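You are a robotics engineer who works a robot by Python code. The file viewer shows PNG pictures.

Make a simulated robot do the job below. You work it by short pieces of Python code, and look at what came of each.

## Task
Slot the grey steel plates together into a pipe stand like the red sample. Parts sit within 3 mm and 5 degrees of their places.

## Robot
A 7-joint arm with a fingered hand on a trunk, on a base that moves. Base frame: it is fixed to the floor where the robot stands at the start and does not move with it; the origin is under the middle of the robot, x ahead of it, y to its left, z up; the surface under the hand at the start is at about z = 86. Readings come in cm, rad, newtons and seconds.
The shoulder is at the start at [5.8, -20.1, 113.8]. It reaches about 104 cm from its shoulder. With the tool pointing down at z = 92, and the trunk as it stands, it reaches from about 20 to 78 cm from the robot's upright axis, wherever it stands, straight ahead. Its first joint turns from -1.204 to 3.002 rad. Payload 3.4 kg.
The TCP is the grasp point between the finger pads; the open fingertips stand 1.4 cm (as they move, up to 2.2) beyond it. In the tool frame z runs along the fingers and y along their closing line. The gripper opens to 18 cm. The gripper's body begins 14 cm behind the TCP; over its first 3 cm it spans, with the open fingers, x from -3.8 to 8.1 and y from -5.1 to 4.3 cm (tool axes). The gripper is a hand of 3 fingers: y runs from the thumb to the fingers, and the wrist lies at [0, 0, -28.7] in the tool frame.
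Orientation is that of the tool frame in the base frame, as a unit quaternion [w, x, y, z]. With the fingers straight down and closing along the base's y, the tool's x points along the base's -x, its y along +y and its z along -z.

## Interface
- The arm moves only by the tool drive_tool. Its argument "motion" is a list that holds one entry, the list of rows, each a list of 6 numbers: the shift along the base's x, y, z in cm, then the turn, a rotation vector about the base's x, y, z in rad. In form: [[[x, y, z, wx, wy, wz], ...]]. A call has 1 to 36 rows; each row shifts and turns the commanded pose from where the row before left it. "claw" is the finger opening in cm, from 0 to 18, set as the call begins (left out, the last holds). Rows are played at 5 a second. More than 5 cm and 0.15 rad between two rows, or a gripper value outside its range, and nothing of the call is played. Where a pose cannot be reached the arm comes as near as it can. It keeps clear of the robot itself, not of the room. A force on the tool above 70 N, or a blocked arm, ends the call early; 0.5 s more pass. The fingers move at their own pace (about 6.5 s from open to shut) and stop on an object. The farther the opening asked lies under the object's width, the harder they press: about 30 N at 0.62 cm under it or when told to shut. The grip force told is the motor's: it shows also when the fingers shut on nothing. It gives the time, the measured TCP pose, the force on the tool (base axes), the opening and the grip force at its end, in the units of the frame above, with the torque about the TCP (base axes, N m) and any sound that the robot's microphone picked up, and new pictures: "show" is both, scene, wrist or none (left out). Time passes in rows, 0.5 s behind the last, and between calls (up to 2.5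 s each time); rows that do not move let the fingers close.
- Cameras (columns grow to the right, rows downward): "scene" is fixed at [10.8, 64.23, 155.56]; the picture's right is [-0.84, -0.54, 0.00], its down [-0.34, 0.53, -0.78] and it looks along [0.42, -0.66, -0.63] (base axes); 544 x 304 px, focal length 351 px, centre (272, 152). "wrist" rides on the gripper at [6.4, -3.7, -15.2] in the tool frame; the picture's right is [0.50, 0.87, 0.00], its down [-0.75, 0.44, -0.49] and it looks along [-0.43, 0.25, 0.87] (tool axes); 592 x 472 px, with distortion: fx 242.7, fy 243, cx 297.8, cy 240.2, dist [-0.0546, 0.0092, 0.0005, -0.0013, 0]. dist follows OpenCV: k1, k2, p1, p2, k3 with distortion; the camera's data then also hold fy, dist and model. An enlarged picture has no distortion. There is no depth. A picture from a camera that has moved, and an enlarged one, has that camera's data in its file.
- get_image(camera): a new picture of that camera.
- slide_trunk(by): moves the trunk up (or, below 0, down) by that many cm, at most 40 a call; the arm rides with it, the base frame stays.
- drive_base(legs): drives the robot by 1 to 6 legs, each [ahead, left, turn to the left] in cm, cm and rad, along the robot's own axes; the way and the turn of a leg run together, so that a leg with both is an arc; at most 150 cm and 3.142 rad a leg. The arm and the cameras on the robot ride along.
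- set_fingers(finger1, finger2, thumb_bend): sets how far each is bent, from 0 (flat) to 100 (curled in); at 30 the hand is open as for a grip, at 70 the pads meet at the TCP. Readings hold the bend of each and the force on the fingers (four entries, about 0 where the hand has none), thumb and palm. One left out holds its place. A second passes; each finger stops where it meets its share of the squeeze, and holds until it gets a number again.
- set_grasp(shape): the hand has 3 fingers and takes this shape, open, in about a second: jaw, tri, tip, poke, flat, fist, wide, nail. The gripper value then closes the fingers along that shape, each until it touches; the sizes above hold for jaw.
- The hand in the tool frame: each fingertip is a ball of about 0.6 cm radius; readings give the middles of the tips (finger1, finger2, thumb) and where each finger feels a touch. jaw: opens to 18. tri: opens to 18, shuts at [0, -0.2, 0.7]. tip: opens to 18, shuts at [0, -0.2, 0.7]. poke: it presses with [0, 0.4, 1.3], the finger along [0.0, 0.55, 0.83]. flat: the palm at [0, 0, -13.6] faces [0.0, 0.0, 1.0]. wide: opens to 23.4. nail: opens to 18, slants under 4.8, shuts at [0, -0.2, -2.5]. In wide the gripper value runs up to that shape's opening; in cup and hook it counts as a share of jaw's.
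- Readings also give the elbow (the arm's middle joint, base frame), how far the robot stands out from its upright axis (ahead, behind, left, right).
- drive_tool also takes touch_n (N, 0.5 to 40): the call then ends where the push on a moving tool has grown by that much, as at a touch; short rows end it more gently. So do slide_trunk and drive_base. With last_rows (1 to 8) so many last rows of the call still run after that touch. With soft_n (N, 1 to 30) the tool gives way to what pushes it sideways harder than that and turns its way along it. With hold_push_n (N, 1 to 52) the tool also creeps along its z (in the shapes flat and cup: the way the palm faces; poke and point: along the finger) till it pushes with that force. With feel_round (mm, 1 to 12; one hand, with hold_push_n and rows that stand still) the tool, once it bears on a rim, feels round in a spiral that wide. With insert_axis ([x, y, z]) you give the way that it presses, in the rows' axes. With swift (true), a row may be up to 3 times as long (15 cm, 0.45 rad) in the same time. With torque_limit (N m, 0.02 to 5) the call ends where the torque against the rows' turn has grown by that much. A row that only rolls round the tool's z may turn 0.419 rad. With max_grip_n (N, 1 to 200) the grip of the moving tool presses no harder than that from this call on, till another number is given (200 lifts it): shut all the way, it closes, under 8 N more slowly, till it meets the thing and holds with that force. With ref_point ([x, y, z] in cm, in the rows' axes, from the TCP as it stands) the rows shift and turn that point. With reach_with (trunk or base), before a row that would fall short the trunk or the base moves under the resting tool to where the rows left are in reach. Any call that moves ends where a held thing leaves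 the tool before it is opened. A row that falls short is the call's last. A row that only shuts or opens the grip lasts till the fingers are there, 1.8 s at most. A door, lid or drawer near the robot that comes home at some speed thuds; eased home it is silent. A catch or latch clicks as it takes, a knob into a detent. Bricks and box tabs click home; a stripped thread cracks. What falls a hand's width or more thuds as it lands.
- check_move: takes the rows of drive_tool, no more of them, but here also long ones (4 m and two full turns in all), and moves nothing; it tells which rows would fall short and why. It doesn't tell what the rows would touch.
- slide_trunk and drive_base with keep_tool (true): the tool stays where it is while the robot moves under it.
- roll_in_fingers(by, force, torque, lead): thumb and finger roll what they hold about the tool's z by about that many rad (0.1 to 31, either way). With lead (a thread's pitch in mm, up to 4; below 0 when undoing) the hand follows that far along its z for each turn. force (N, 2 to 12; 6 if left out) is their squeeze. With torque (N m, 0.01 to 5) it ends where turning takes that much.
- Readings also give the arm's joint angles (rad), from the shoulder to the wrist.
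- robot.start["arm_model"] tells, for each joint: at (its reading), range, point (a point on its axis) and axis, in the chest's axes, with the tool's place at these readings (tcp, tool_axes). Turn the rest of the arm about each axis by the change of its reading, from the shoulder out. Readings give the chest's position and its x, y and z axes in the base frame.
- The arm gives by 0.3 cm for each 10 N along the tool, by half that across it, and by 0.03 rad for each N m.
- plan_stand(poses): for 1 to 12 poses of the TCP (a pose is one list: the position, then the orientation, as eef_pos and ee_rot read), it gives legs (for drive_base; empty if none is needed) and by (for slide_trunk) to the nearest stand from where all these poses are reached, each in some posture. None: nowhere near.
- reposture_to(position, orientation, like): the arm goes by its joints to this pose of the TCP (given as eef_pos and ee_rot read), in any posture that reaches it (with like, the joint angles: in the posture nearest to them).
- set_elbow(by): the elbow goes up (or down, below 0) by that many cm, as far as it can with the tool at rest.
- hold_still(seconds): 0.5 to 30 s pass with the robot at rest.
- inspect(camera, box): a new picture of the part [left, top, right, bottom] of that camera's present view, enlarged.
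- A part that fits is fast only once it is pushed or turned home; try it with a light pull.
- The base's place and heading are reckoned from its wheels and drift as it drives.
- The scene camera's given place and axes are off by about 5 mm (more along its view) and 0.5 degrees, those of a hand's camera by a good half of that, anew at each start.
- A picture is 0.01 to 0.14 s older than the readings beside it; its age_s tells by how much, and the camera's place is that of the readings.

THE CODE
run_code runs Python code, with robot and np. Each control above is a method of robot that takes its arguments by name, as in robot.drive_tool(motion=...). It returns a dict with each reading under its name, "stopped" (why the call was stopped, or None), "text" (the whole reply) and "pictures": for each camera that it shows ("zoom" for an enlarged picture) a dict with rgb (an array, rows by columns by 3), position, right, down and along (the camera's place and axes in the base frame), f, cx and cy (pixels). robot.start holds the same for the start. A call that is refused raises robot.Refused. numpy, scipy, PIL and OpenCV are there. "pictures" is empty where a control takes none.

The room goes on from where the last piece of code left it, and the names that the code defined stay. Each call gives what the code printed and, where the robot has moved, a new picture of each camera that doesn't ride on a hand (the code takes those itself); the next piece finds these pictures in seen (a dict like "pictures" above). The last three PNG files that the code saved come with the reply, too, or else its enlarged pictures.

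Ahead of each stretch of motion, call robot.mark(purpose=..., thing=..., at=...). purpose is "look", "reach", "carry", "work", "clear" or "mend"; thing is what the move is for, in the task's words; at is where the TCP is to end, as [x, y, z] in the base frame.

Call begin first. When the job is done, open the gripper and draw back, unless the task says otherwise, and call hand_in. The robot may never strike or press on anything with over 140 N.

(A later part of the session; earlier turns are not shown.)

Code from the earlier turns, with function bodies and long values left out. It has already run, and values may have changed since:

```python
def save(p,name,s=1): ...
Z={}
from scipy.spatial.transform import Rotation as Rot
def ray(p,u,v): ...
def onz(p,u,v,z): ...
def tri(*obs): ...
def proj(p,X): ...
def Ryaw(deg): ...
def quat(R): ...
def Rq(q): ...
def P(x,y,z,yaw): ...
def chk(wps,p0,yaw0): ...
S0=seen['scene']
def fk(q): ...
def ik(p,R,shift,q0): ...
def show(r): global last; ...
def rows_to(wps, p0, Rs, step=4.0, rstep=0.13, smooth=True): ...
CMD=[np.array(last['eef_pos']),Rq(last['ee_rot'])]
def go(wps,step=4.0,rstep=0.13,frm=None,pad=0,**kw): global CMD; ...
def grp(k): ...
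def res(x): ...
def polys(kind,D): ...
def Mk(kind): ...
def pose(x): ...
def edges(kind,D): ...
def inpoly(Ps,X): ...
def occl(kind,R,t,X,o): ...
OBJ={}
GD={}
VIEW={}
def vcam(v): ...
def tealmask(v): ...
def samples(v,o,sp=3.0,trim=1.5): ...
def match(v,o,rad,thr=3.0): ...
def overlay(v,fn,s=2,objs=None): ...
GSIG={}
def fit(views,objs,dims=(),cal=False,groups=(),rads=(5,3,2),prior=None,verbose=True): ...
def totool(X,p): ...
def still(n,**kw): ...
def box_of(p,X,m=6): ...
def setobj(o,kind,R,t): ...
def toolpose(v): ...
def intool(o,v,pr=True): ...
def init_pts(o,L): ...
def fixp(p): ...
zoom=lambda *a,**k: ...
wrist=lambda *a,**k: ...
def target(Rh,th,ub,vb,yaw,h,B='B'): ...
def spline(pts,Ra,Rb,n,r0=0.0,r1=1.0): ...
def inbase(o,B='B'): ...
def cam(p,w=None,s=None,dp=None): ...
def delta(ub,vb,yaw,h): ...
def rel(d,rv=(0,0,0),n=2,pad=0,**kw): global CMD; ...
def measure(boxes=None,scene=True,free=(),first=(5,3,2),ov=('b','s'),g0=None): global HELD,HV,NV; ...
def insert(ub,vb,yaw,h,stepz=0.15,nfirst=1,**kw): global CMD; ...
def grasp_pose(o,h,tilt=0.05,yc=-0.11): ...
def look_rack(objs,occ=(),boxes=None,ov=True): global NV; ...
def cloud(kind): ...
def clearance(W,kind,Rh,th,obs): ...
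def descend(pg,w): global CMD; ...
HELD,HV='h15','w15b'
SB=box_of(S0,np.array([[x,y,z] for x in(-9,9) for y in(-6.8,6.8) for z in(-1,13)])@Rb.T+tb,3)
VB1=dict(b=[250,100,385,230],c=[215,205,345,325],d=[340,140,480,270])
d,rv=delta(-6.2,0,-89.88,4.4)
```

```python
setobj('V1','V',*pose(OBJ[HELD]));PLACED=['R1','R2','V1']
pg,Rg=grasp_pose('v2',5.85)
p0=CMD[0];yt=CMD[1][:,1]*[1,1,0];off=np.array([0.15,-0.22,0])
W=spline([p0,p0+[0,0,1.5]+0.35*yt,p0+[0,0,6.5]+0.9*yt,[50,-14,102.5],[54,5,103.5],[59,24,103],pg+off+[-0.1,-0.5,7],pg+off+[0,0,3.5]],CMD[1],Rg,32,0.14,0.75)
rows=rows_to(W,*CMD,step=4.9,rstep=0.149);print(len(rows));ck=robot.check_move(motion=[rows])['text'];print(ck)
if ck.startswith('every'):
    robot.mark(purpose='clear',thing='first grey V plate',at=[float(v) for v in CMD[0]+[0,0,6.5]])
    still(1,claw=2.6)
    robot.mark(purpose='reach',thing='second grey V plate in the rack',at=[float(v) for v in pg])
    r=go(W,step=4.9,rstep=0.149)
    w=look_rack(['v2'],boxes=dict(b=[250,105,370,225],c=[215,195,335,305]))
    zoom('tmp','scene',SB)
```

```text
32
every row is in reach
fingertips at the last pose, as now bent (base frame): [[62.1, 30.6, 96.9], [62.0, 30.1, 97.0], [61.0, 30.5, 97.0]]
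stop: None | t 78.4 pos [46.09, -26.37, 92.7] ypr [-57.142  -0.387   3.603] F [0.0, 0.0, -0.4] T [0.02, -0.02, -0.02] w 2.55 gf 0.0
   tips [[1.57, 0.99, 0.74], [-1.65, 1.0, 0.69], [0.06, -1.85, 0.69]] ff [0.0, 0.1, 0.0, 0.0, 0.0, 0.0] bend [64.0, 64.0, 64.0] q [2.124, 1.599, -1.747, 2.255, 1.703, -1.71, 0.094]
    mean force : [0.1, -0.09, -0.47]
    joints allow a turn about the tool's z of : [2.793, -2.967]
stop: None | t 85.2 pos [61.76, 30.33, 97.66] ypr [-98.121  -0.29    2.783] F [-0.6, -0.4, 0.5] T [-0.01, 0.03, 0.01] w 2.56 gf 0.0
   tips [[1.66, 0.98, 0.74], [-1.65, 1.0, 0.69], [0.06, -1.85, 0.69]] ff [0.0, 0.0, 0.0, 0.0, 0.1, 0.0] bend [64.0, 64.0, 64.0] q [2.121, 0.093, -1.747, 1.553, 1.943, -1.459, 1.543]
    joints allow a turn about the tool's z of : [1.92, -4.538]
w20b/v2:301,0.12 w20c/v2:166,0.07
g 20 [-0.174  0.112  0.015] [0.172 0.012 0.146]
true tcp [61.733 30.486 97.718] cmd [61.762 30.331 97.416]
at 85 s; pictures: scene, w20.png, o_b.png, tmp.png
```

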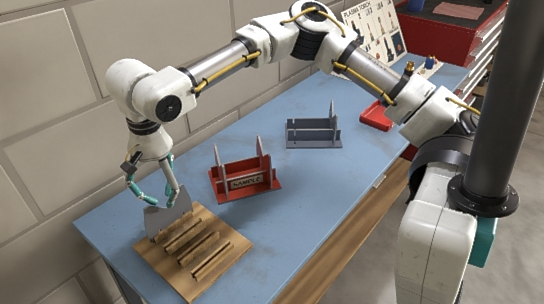

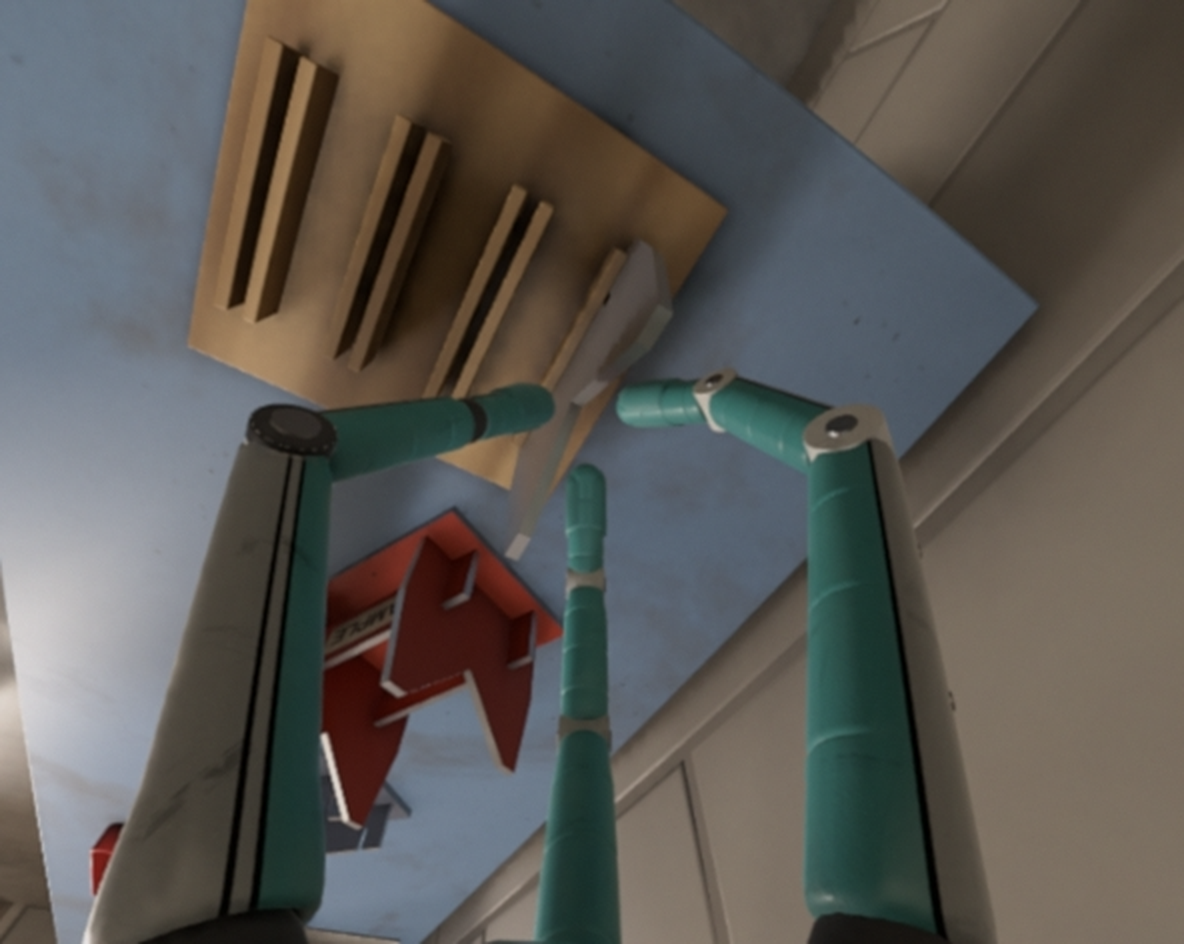

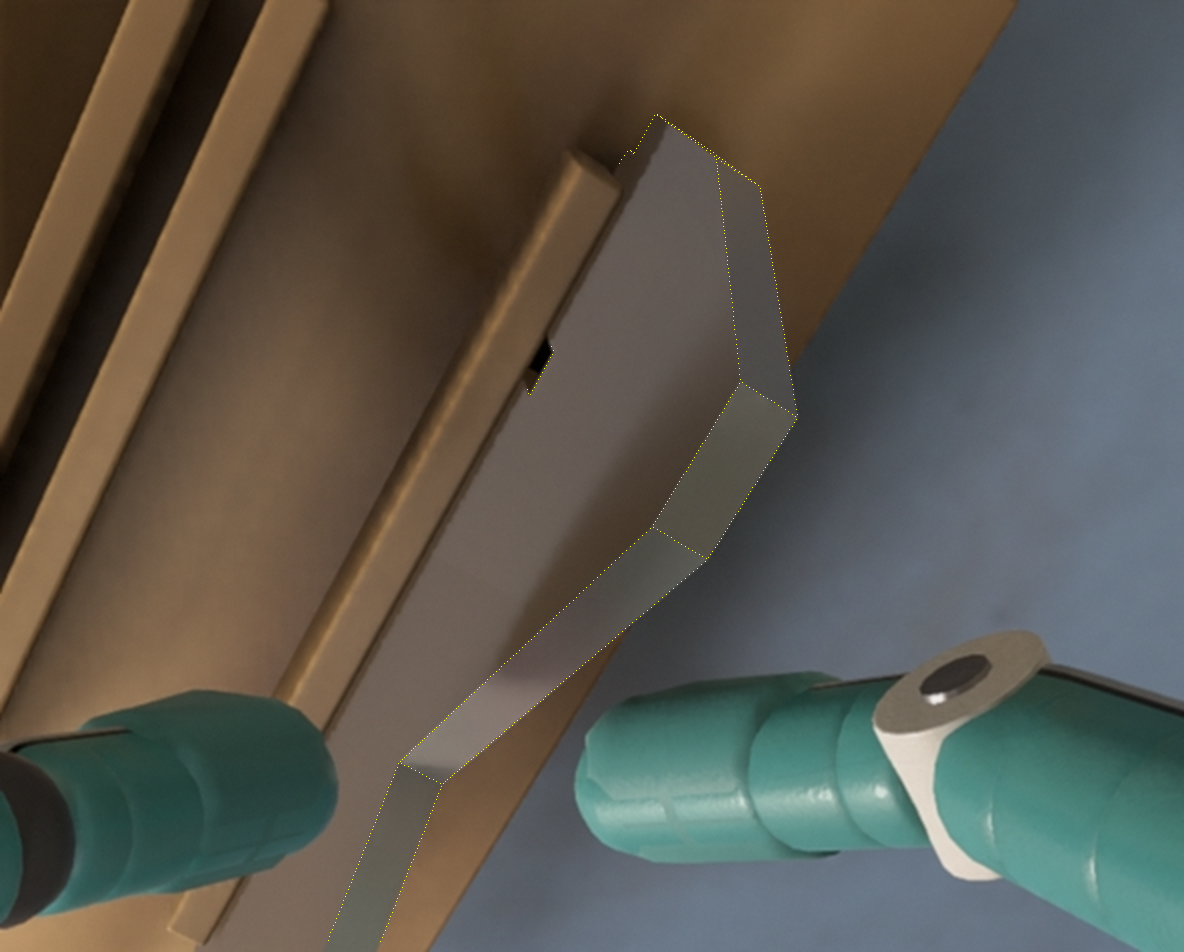

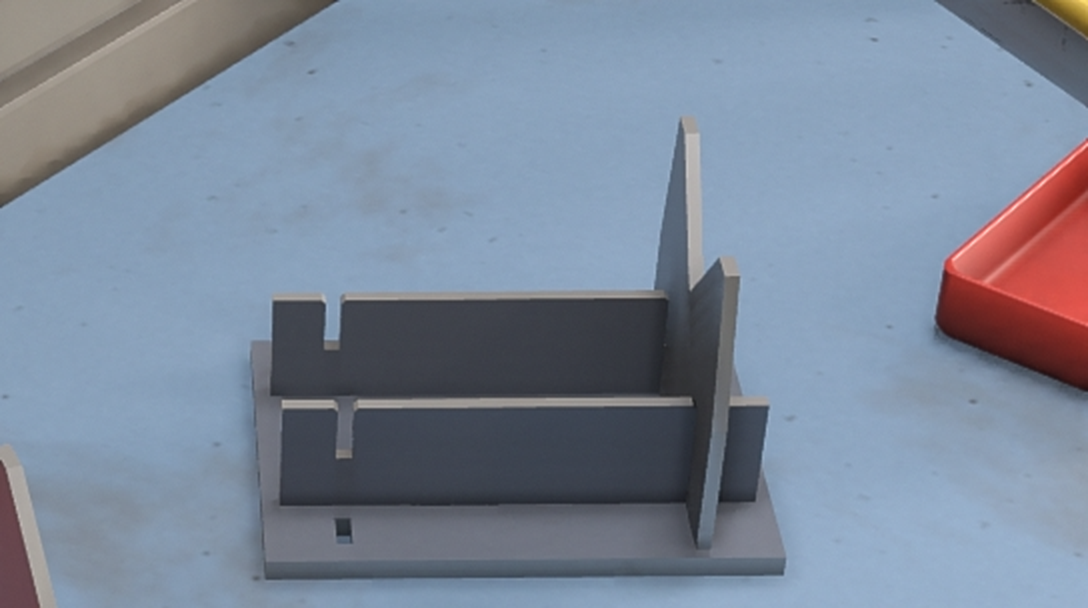

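```python
pg,Rg=grasp_pose('v2',5.85,yc=-0.17)
r=descend(pg,w)
if r['stopped'] is None:
    r=still(1,claw=0)
    if 0.3<r['gripper_width']<0.7 and r['finger_force']>25:
        robot.mark(purpose='carry',thing='second grey V plate',at=[56.7,-19.7,92.7])
        p,R=CMD
        r=go([(p+[0,0,.6],R),(p+[0,0,1.6],R),(p+[0,0,3],R),(p+[0,-.1,5.2],R),(p+[-.3,-.8,7.6],R),(p+[-.7,-2,9.8],R),(p+[-1,-3.2,11.2],R),(p+[-1.2,-4,11.8],R)],step=3)
        wrist('w21',0)
        Rl=Rq(last['ee_rot']);zoom('s21','scene',box_of(S0,np.array([[x,0,z] for x in(-6.5,6.5) for z in(-5,6.6)])@Rl.T+last['eef_pos']))
        zoom('w21b','wrist',[250,115,370,230]);zoom('w21c','wrist',[215,205,345,325]);
```

```text
[-0.062  0.057 -3.799]
stop: None | t 87.3 pos [61.59, 30.48, 93.93] ypr [-98.034  -0.292   2.781] F [0.3, 0.1, -0.2] T [-0.01, 0.0, 0.01] w 2.56 gf 0.1
   tips [[1.66, 0.98, 0.74], [-1.65, 1.0, 0.69], [0.06, -1.85, 0.69]] ff [0.1, 0.0, 0.0, 0.0, 0.0, 0.1] bend [64.0, 64.0, 64.0] q [2.077, 0.093, -1.792, 1.588, 1.899, -1.396, 1.567]
    joints allow a turn about the tool's z of : [1.92, -4.538]
stop: None | t 89.2 pos [61.78, 30.48, 93.76] ypr [-98.034  -0.292   2.781] F [0.0, 0.3, -0.6] T [0.01, -0.01, 0.04] w 0.64 gf 29.8
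   tips [[0.19, 0.26, 0.6], [-0.26, 0.31, 0.63], [0.01, -0.79, 0.51]] ff [0.1, 0.1, 0.0, 0.0, 29.6, 0.0] bend [71.0, 71.0, 68.0] q [2.077, 0.093, -1.794, 1.59, 1.897, -1.395, 1.567]
    mean force : [0.04, -0.04, -0.02]
    touch : [None, None, [0.0, -0.46, 0.64]]
    joints allow a turn about the tool's z of : [1.92, -4.538]
stop: None | t 91.5 pos [60.55, 26.46, 105.81] ypr [-98.03  -0.13   2.77] F [0.3, -0.9, -3.2] T [0.04, 0.0, -0.01] w 0.64 gf 30.2
   tips [[0.3, 0.36, 0.61], [-0.26, 0.31, 0.63], [0.01, -0.79, 0.51]] ff [0.0, 0.0, 0.0, 0.1, 29.7, 0.0] bend [71.0, 71.0, 68.0] q [2.234, 0.183, -1.684, 1.581, 2.042, -1.56, 1.504]
    touch : [None, None, [-0.02, -0.54, 0.7]]
    joints allow a turn about the tool's z of : [1.92, -4.538]
at 92 s; pictures: scene, s21.png, w21b.png, w21c.png
```

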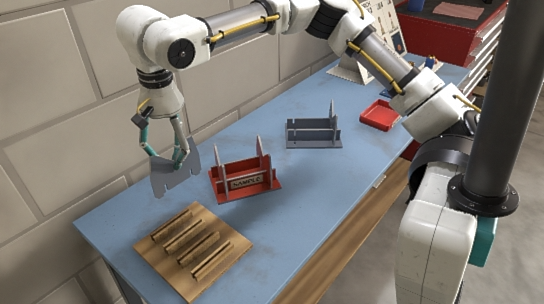

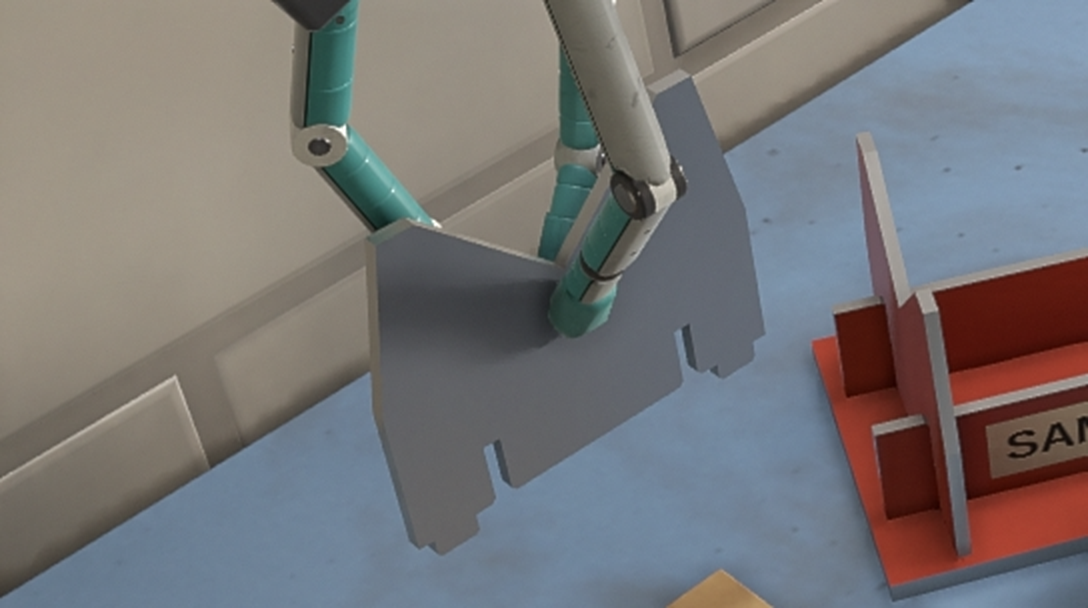

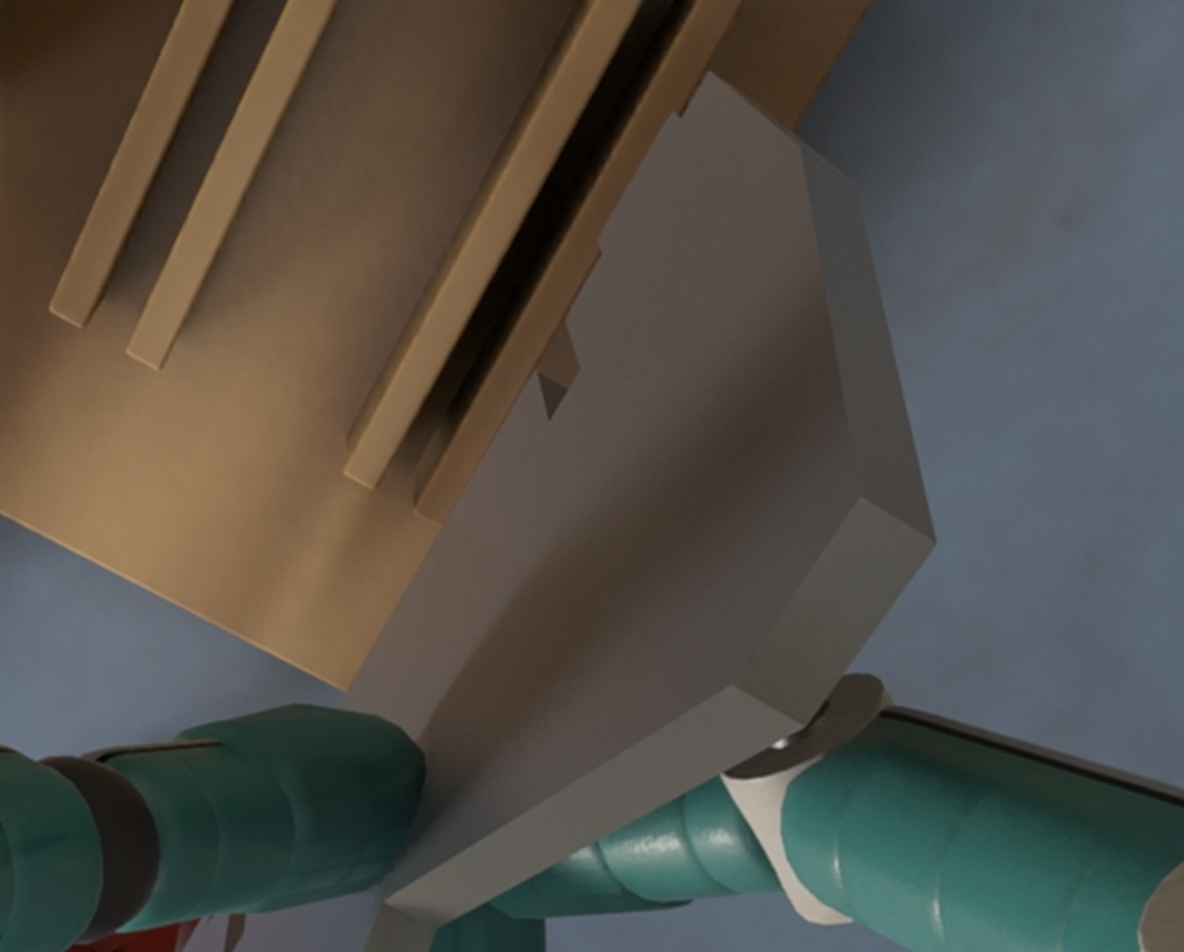

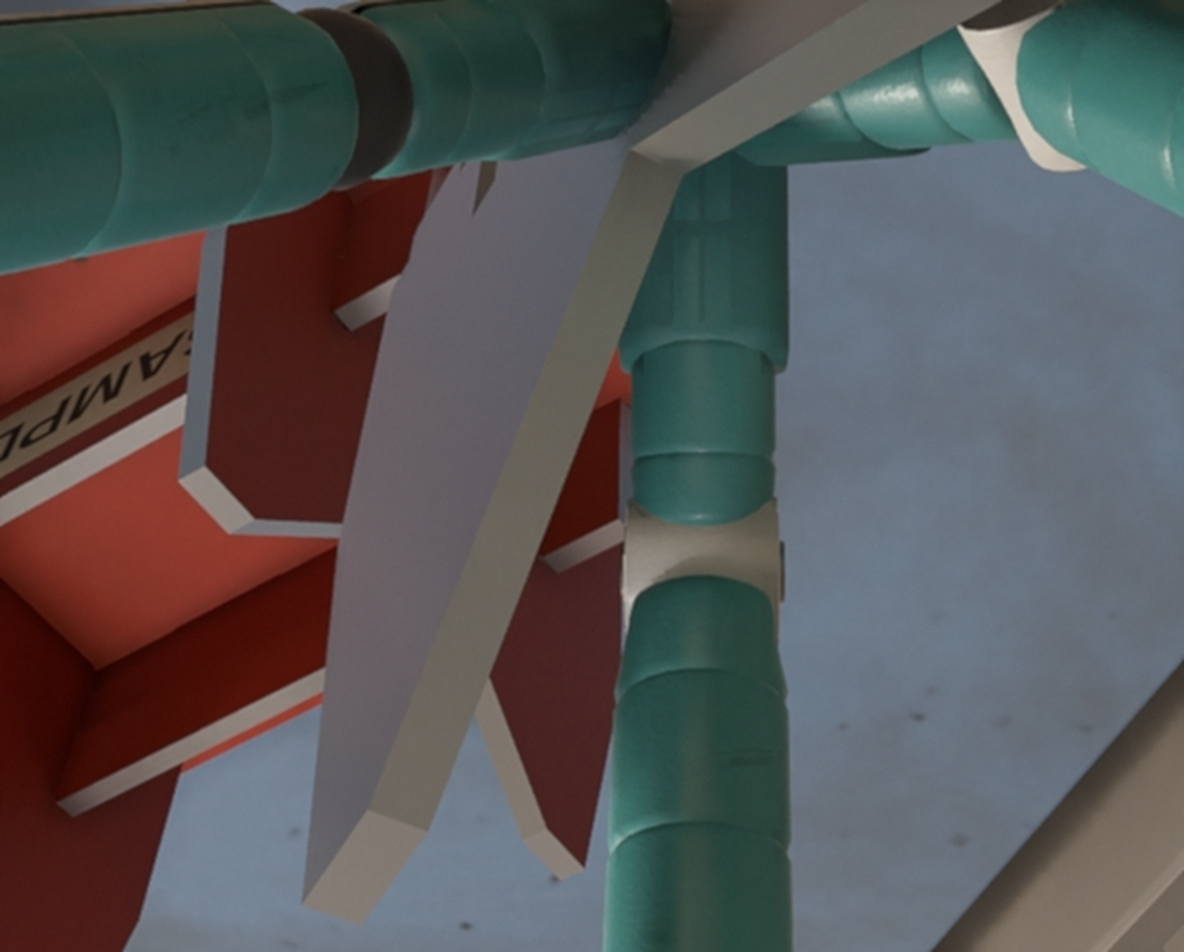

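```python
NV=21;GD[21]=GD[20].copy();GSIG[21]=GSIG[20]
for v in ['w21b','w21c']: VIEW[v]=dict(g=21,objs=['h21'])
Rt_,tt_=toolpose('w21b');setobj('h21','V',Rt_@np.diag([-1,1,-1.]),tt_+Rt_@[0,-.4,5.8])
init_pts('h21',[('w21b',(710,71),(-6.3,-.25,0)),('w21b',(936,543),(-5.2,.25,10.5)),('w21b',(732,685),(-4,-.25,10.5)),('w21b',(386,902),(0,-.25,6.5)),('w21c',(303,903),(5.2,-.25,10.5)),('w21c',(363,924),(5.2,.25,10.5))])
fit(['w21b','w21c'],['h21'],rads=(4,3,2,1.5))
HELD,HV='h21','w21b';Rh,th=intool(HELD,HV)
pt,Rt=target(Rh,th,6.2,0,-90,5.6);pt=pt-[0.3,0.1,0.15];print(pt,np.degrees(Rot.from_matrix(Rt@CMD[1].T).as_rotvec()))
W=spline([CMD[0],[59.5,19,107.2],[57.5,0,107],[56.8,-11,104.5],pt+[0,0.8,1.8],pt],CMD[1],Rt,26,0.05,0.88)
rows=rows_to(W,*CMD,step=4.9,rstep=0.149);ck=robot.check_move(motion=[rows])['text'];print(len(rows),ck)
m=list(clearance(W,'V',Rh,th,['SV0','SV1','V1','R1','R2']));print()
if ck.startswith('every') and min(m[:3])>2.5 and min(m)>0.8:
    r=go(W,step=4.9,rstep=0.149,pad=1)
    wrist('tmpw')
    VB2=dict(b=[250,100,385,230],c=[215,205,345,325],d=[160,25,320,215])
    measure(boxes=VB2,g0=np.r_[.2,0,0,0,0,0],first=(6,4,2))
```

```text
init rms 0.27427217626625955
w21b/h21:358,0.11 w21c/h21:252,0.12
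h21 [60.177 26.721 99.993] [-98.781   0.863  -0.216] sd [0.001 0.002 0.004] [0.01  0.014 0.01 ]
h21 in tool: origin [ 0.059 -0.535  5.719] u [-1.    -0.015  0.013] w [-0.014  0.051 -0.999]
[ 56.493 -19.664  98.12 ] [-0.786 -0.3   42.242]
26 every row is in reach
fingertips at the last pose, as now bent (base frame): [[56.6, -19.2, 97.8], [56.9, -19.7, 97.8], [55.8, -20.0, 97.8]]
SV0 3.26 5; SV1 3.16 14; V1 11.56 25; R1 0.97 25; R2 1.09 25; 
stop: None | t 97.2 pos [56.4, -19.62, 98.24] ypr [-55.974  -1.009   2.742] F [-0.3, -0.4, -4.2] T [0.01, 0.01, -0.01] w 0.64 gf 30.2
   tips [[0.3, 0.36, 0.61], [-0.26, 0.31, 0.63], [0.01, -0.79, 0.51]] ff [0.0, 0.0, 0.0, 0.0, 29.8, 0.1] bend [71.0, 71.0, 68.0] q [2.155, 1.23, -1.73, 2.014, 1.791, -1.709, 0.194]
    touch : [None, None, [0.0, -0.48, 0.54]]
    joints allow a turn about the tool's z of : [2.793, -3.142]
w22b/B:131,0.08 w22b/h22:297,0.13 w22b/R1:13,0.15 w22b/R2:72,0.27 w22c/h22:254,0.09 w22d/B:150,0.11 w22d/h22:191,0.13 w22d/R1:75,0.24 w22d/R2:118,0.31 w22d/V1:232,0.16 w22s/B:201,0.17 w22s/h22:184,0.16 w22s/R1:132,0.15 w22s/R2:184,0.18 w22s/V1:182,0.18
h22 [ 56.623 -19.716  92.564] [-57.077   0.008  -0.545] sd [0.003 0.003 0.006] [0.017 0.027 0.026]
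g 22 [0.229 0.013 0.135] [0.103 0.046 0.066]
g w22s [-0.02   0.039  0.031] [0. 0. 0.]
h22 in tool: origin [ 0.064 -0.56   5.718] u [-1.    -0.02   0.014] w [-0.015  0.057 -0.998]
tcp [ 56.623 -19.55   98.168] cmd [ 56.493 -19.664  98.12 ] [-0.274  0.166 -0.192]
h22 in base [ 6.211 -0.007  5.633] [-90.461   0.032  -0.585]
at 97 s; pictures: scene, tmpw.png, o_b.png, o_s.png
```

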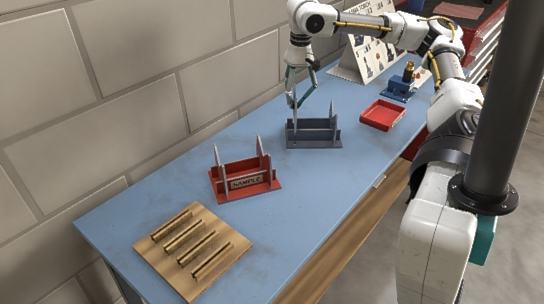

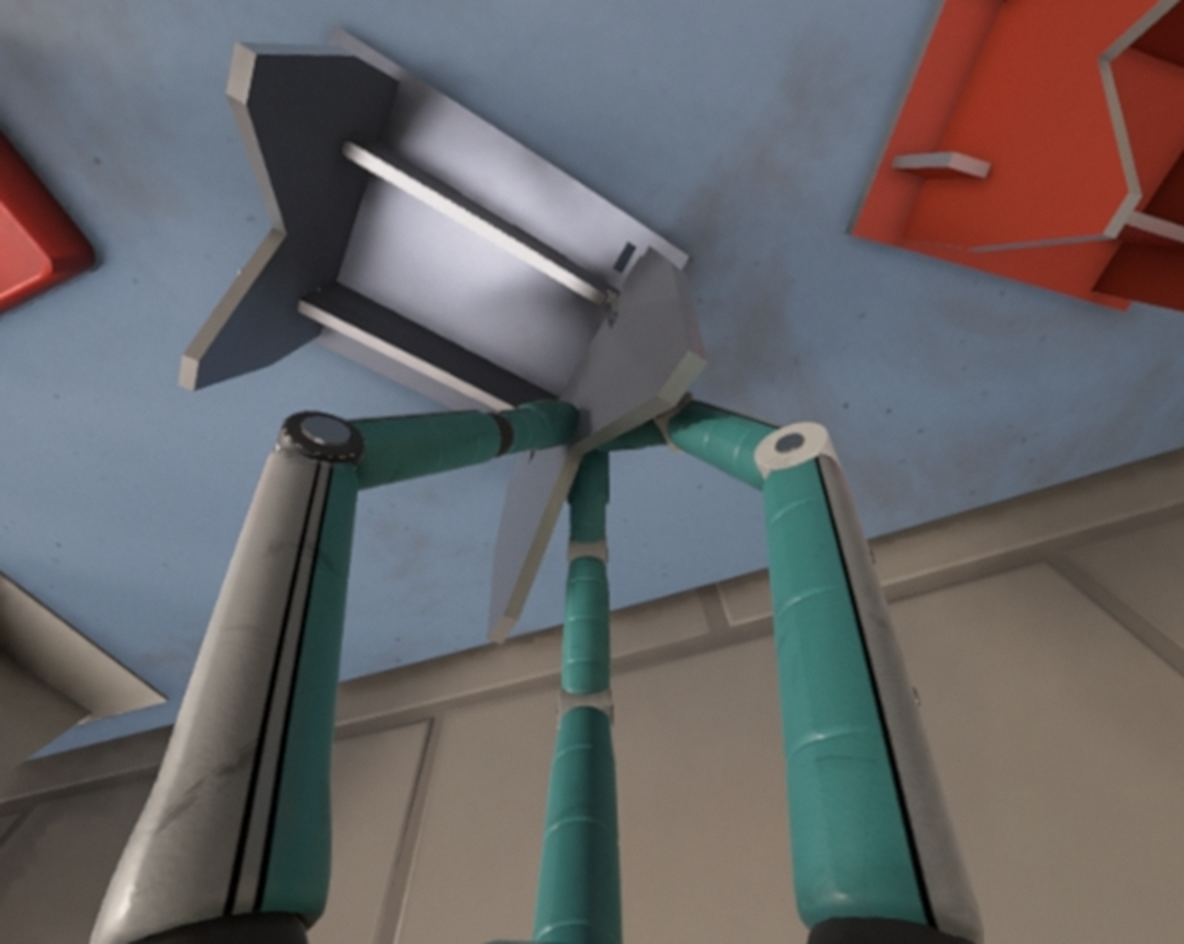

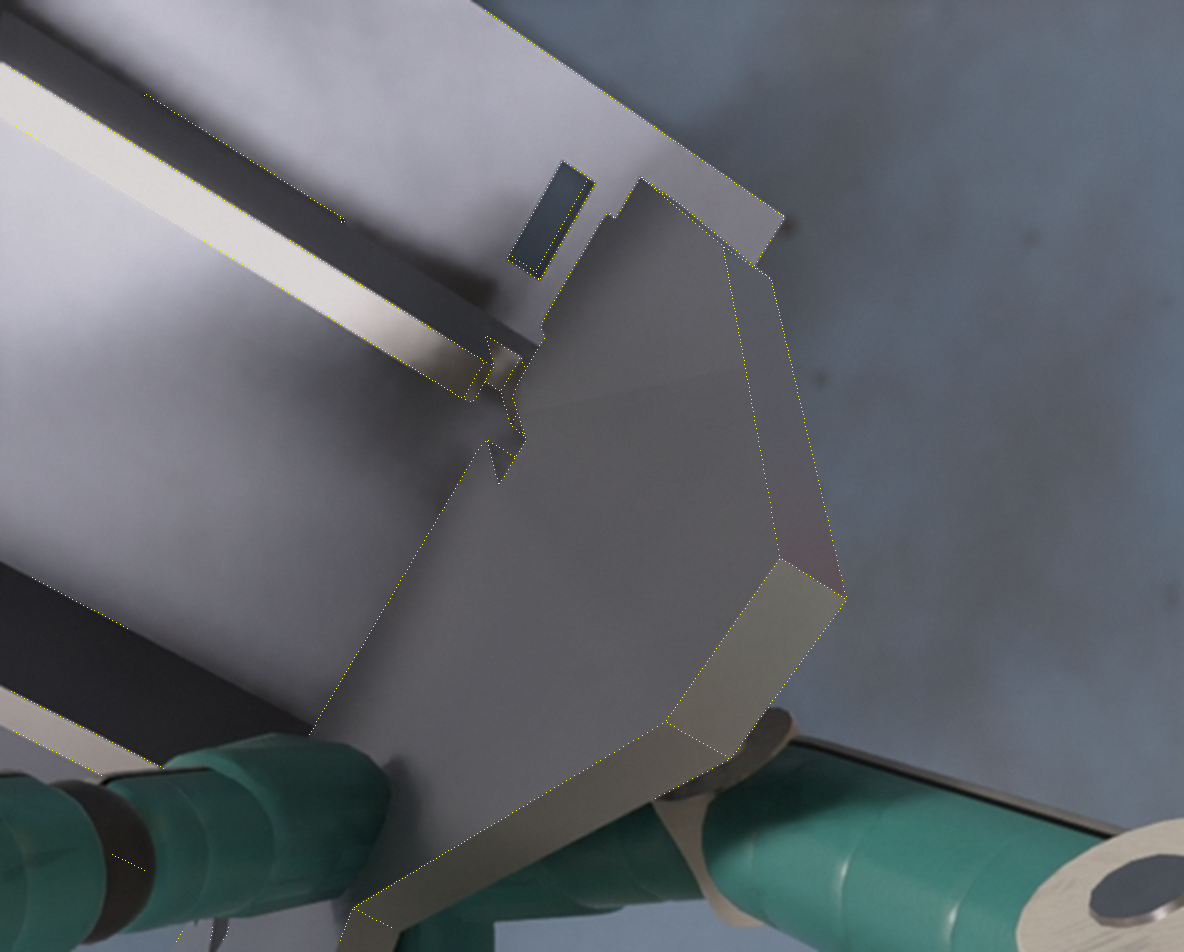

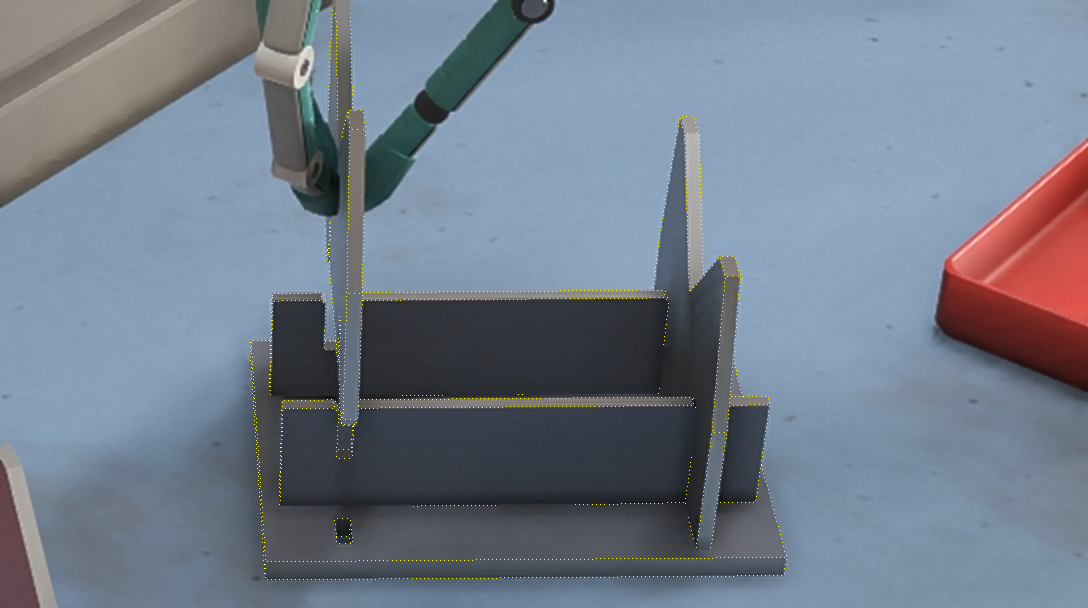

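```python
insert(6.2,0,-89.95,0.95,stepz=0.28,nfirst=3,touch_n=4)
measure(boxes=VB2)
```

```text
[-0.062 -0.028 -4.681] [ 0.293 -0.507  0.511]
stop: None | t 101.0 pos [56.41, -19.57, 93.76] ypr [-55.615  -0.857   3.044] F [-0.7, -0.2, -4.5] T [0.01, -0.07, 0.02] w 0.64 gf 29.9
   tips [[0.3, 0.36, 0.61], [-0.26, 0.31, 0.63], [0.01, -0.79, 0.51]] ff [0.0, 0.0, 0.0, 0.0, 29.7, 0.0] bend [71.0, 71.0, 68.0] q [2.073, 1.265, -1.751, 2.061, 1.719, -1.621, 0.187]
    touch : [None, None, [0.03, -0.44, 0.6]]
    joints allow a turn about the tool's z of : [2.793, -3.142]
w23b/B:85,0.15 w23b/h23:275,0.17 w23b/R2:49,0.26 w23c/B:4,0.21 w23c/h23:237,0.08 w23c/R1:16,0.17 w23d/B:119,0.15 w23d/h23:216,0.12 w23d/R1:44,0.19 w23d/R2:114,0.27 w23d/V1:25,0.26 w23s/B:193,0.19 w23s/h23:154,0.14 w23s/R1:110,0.16 w23s/R2:177,0.18 w23s/V1:178,0.17
h23 [ 56.599 -19.74   87.936] [-56.205  -0.514   0.028] sd [0.003 0.003 0.007] [0.019 0.032 0.039]
g 23 [ 0.115  0.018 -0.086] [ 0.006 -0.049  0.067]
g w23s [-0.019  0.037  0.031] [0. 0. 0.]
h23 in tool: origin [ 0.006 -0.553  5.717] u [-1.    -0.014  0.003] w [-0.004  0.056 -0.998]
tcp [ 56.635 -19.569  93.76 ] cmd [ 56.432 -19.692  93.439] [-0.112  0.393 -0.147]
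h23 in base [ 6.175 -0.012  1.005] [-89.589  -0.49   -0.012]
at 101 s; pictures: scene, o_b.png, o_s.png
```

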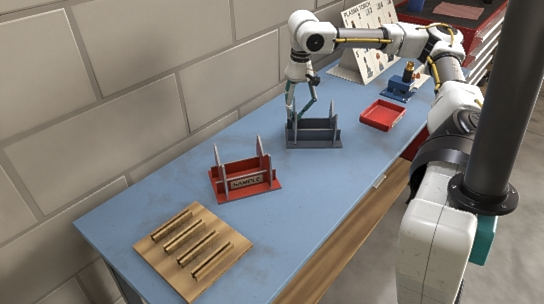

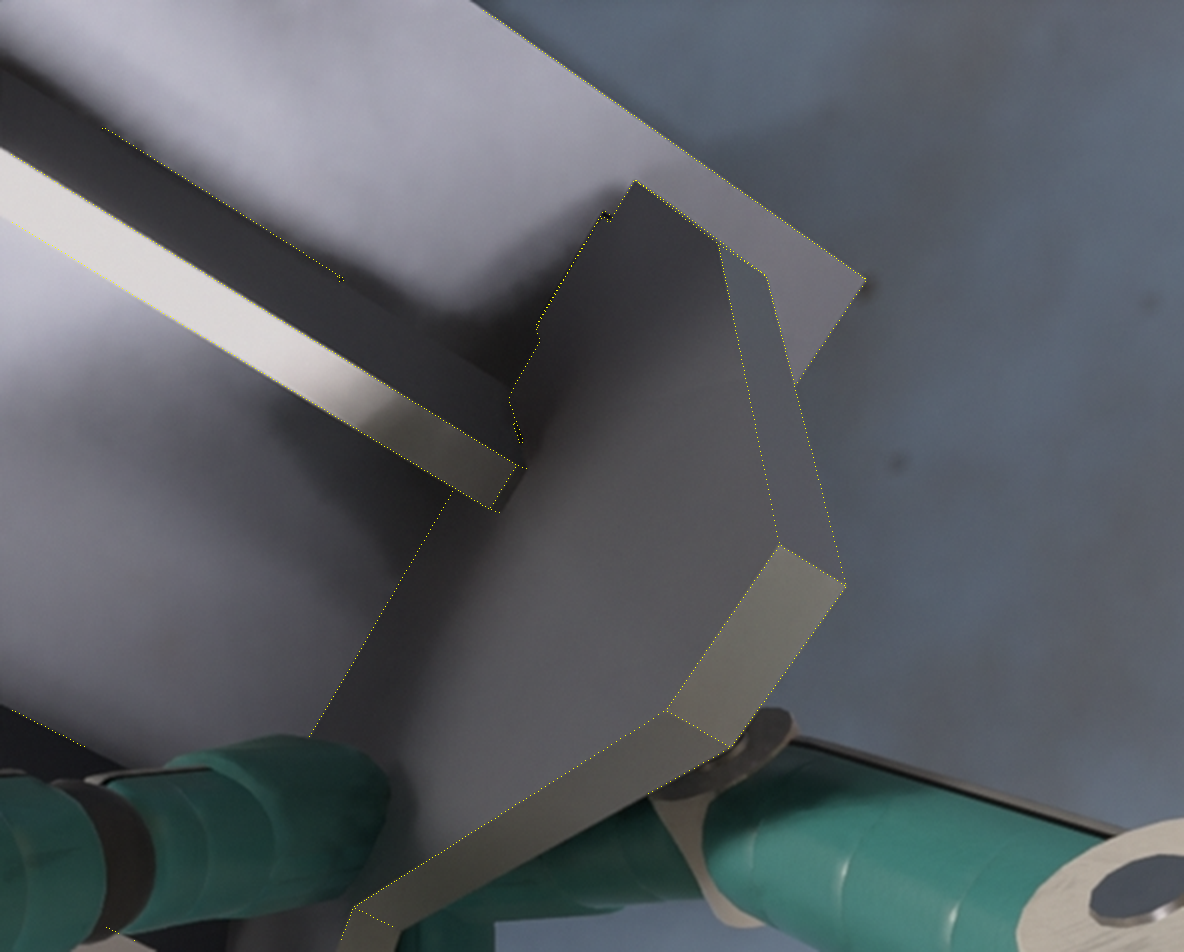

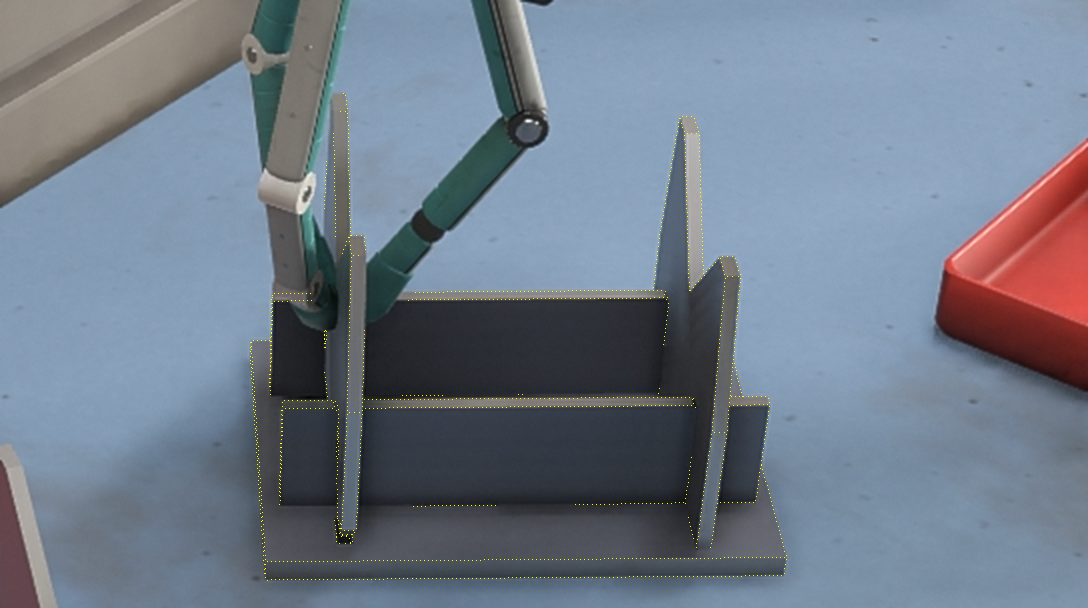

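```python
insert(6.21,0,-89.98,-0.17,stepz=0.11,touch_n=6)
measure(boxes=VB2)
```

```text
[ 0.051 -0.014 -1.174] [ 0.415  0.261 -0.39 ]
stop: None | t 103.3 pos [56.53, -19.63, 92.59] ypr [-55.602  -0.339   3.289] F [0.2, -1.3, 1.2] T [-0.02, 0.02, 0.02] w 0.66 gf 30.0
   tips [[0.17, 0.31, 0.58], [-0.26, 0.31, 0.63], [0.01, -0.79, 0.51]] ff [0.0, 0.0, 0.0, 0.0, 30.8, 0.0] bend [71.0, 71.0, 68.0] q [2.065, 1.265, -1.778, 2.056, 1.71, -1.592, 0.18]
    touch : [None, None, [-0.08, -0.53, 0.54]]
    joints allow a turn about the tool's z of : [2.793, -3.142]
w24b/B:67,0.12 w24b/h24:241,0.15 w24b/R2:47,0.46 w24c/B:6,0.47 w24c/h24:230,0.09 w24c/R1:32,0.56 w24d/B:124,0.17 w24d/h24:178,0.12 w24d/R1:34,0.13 w24d/R2:107,0.35 w24d/V1:12,0.51 w24s/B:184,0.17 w24s/h24:144,0.12 w24s/R1:96,0.16 w24s/R2:171,0.19 w24s/V1:181,0.18
h24 [ 56.599 -19.702  86.922] [-56.474   0.146  -0.654] sd [0.004 0.004 0.008] [0.023 0.033 0.044]
g 24 [0.27  0.017 0.044] [ 0.166  0.236 -0.007]
g w24s [-0.014  0.021  0.023] [0. 0. 0.]
h24 in tool: origin [-0.004 -0.619  5.682] u [-1.    -0.019  0.003] w [-0.004  0.069 -0.998]
tcp [ 56.561 -19.543  92.586] cmd [ 56.483 -19.706  92.265] [-0.106  0.155  0.3  ]
h24 in base [ 6.195  0.02  -0.009] [-89.858   0.17   -0.693]
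at 103 s; pictures: scene, o_b.png, o_s.png
```

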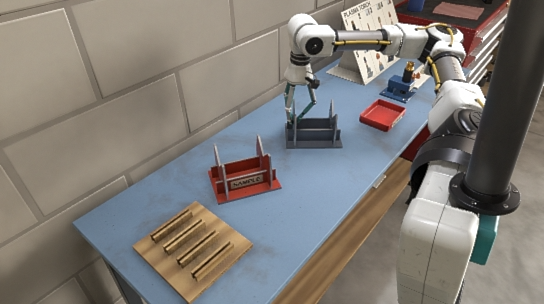

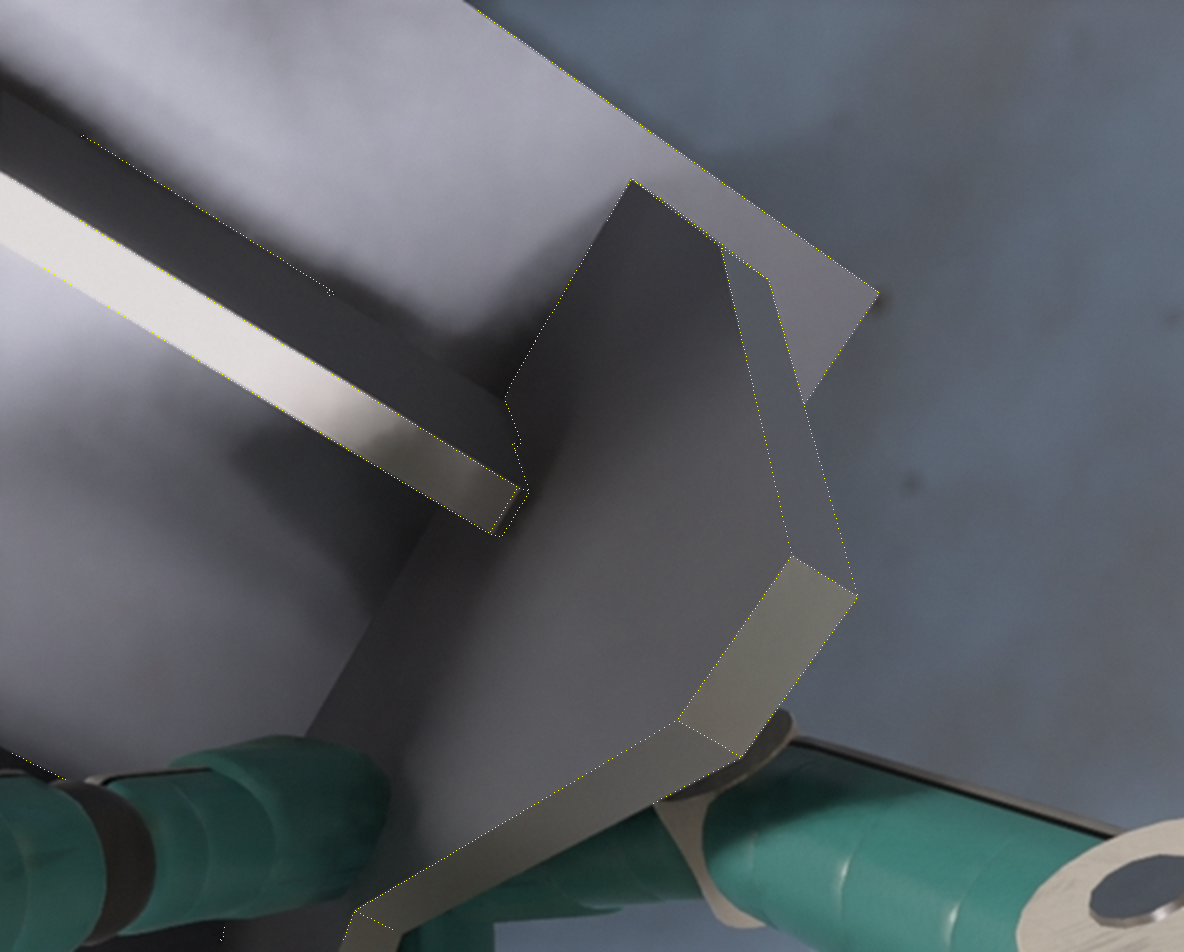

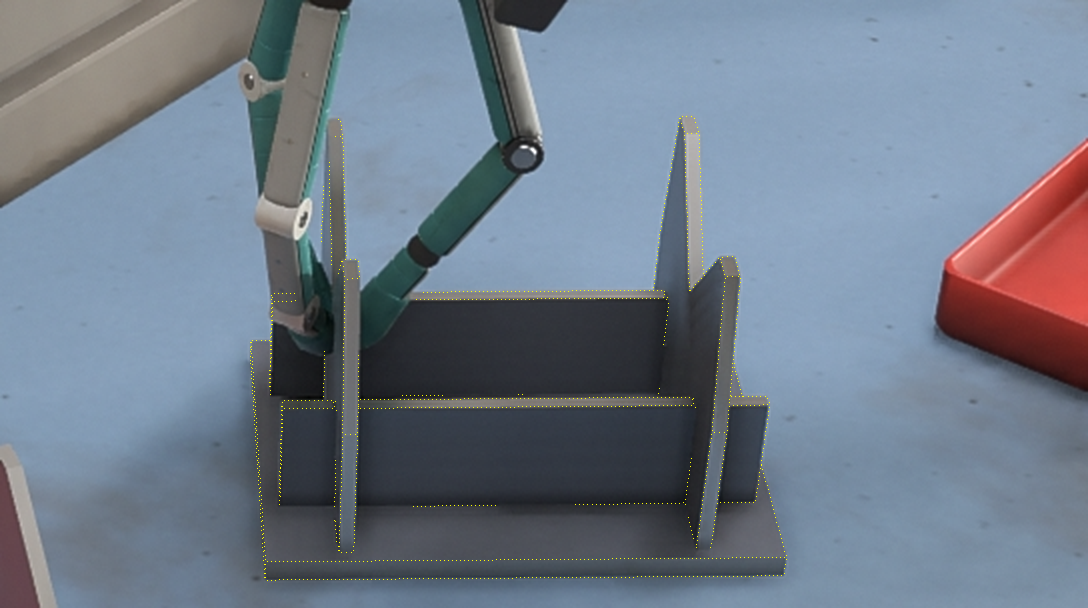

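```python
setobj('V2','V',*pose(OBJ[HELD]));PLACED=['R1','R2','V1','V2']
p0=CMD[0];yt=CMD[1][:,1]*[1,1,0];pe=p0+[0,2,16]+1.0*yt
W=spline([p0,p0+[0,0,1.5]+0.35*yt,p0+[0,0,7]+0.8*yt,pe],CMD[1],CMD[1],14)
ck=robot.check_move(motion=[rows_to(W,*CMD)])['text'];print(ck)
if ck.startswith('every'):
    robot.mark(purpose='clear',thing='finished grey pipe stand',at=[float(v) for v in pe])
    still(1,claw=2.6)
    r=go(W,claw=10)
    wrist('wf');GD['f']=GD[NV].copy();GSIG['f']=GSIG[NV]
    VIEW['wf']=dict(g='f',objs=['B']+PLACED);fit(['wf'],[],groups=['f'],rads=(5,3,2))
    Rb,tb=pose(OBJ['B'])
    zoom('wfb','wrist',box_of(Z['wf'],np.array([[x,y,z] for x in(-9,9) for y in(-6.8,6.8) for z in(-1,10)])@Rb.T+tb,3));zoom('sf','scene',SB)
    GD['sf']=GD['s6'].copy();GSIG['sf']=np.r_[[.05]*3,[.001]*3]
    VIEW['wfb']=dict(g='f',objs=['B']+PLACED);VIEW['sf']=dict(g='sf',objs=['B']+PLACED)
    fit(['wfb','sf'],['B']+PLACED,groups=['f','sf'],rads=(3,2,1.5))
    for o in PLACED: inbase(o)
```

```text
every row is in reach
fingertips at the last pose, as now bent (base frame): [[57.4, -16.7, 107.8], [57.7, -17.1, 107.8], [56.6, -17.5, 107.8]]
stop: None | t 105.8 pos [56.54, -19.68, 92.59] ypr [-55.599  -0.238   3.236] F [0.3, 1.0, -0.4] T [0.0, 0.01, -0.01] w 2.83 gf 0.0
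   tips [[1.8, 1.03, 0.77], [-1.83, 0.98, 0.62], [-0.03, -2.02, 0.67]] ff [0.0, 0.1, 0.0, 0.1, 0.1, 0.0] bend [64.0, 64.0, 64.0] q [2.063, 1.265, -1.777, 2.053, 1.71, -1.593, 0.176]
    mean force : [0.08, -0.08, -0.47]
    joints allow a turn about the tool's z of : [2.793, -3.142]
stop: None | t 109.1 pos [57.3, -17.0, 108.32] ypr [-55.599  -0.238   3.236] F [0.5, 0.3, -1.1] T [0.0, 0.0, 0.02] w 9.93 gf 0.1
   tips [[4.84, 2.79, 0.69], [-4.91, 2.77, 0.75], [0.01, -5.71, 0.69]] ff [0.0, 0.0, 0.0, 0.0, 0.1, 0.0] bend [48.0, 48.0, 48.0] q [2.262, 1.107, -1.632, 1.876, 1.934, -1.857, 0.218]
    joints allow a turn about the tool's z of : [2.793, -3.142]
wf/B:146,0.17 wf/R1:63,0.22 wf/R2:82,0.43 wf/V1:101,0.17 wf/V2:69,0.36
g f [0.233 0.174 0.129] [0.002 0.326 0.01 ]
wfb/B:206,0.15 wfb/R1:140,0.18 wfb/R2:137,0.18 wfb/V1:246,0.12 wfb/V2:167,0.14 sf/B:203,0.16 sf/R1:145,0.14 sf/R2:212,0.15 sf/V1:185,0.13 sf/V2:183,0.12
B [ 51.446 -23.138  86.918] [33.392 -0.006 -0.033] sd [0.052 0.061 0.056] [0.054 0.087 0.103]
R1 [ 53.31  -25.958  86.928] [-146.601    0.084    0.375] sd [0.053 0.062 0.056] [0.094 0.111 0.16 ]
R2 [ 49.572 -20.306  86.93 ] [33.41  -0.046 -0.22 ] sd [0.052 0.062 0.057] [0.076 0.083 0.134]
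V1 [ 46.259 -26.525  86.891] [-56.582   0.076   0.049] sd [0.052 0.064 0.059] [0.04  0.125 0.071]
V2 [ 56.614 -19.718  86.921] [-56.503  -0.085   0.078] sd [0.057 0.07  0.063] [0.039 0.208 0.058]
g f [0.139 0.106 0.047] [0.146 0.089 0.082]
g sf [-0.004 -0.003 -0.003] [0. 0. 0.]
R1 in base [ 0.004 -3.38   0.009] [-179.993    0.077    0.343]
R2 in base [-0.006  3.396  0.015] [ 0.018 -0.04  -0.188]
V1 in base [-6.195  0.028 -0.025] [-89.974   0.108   0.043]
V2 in base [6.198 0.011 0.003] [-89.895  -0.053   0.072]
at 109 s; pictures: scene, wf.png, wfb.png, sf.png
```

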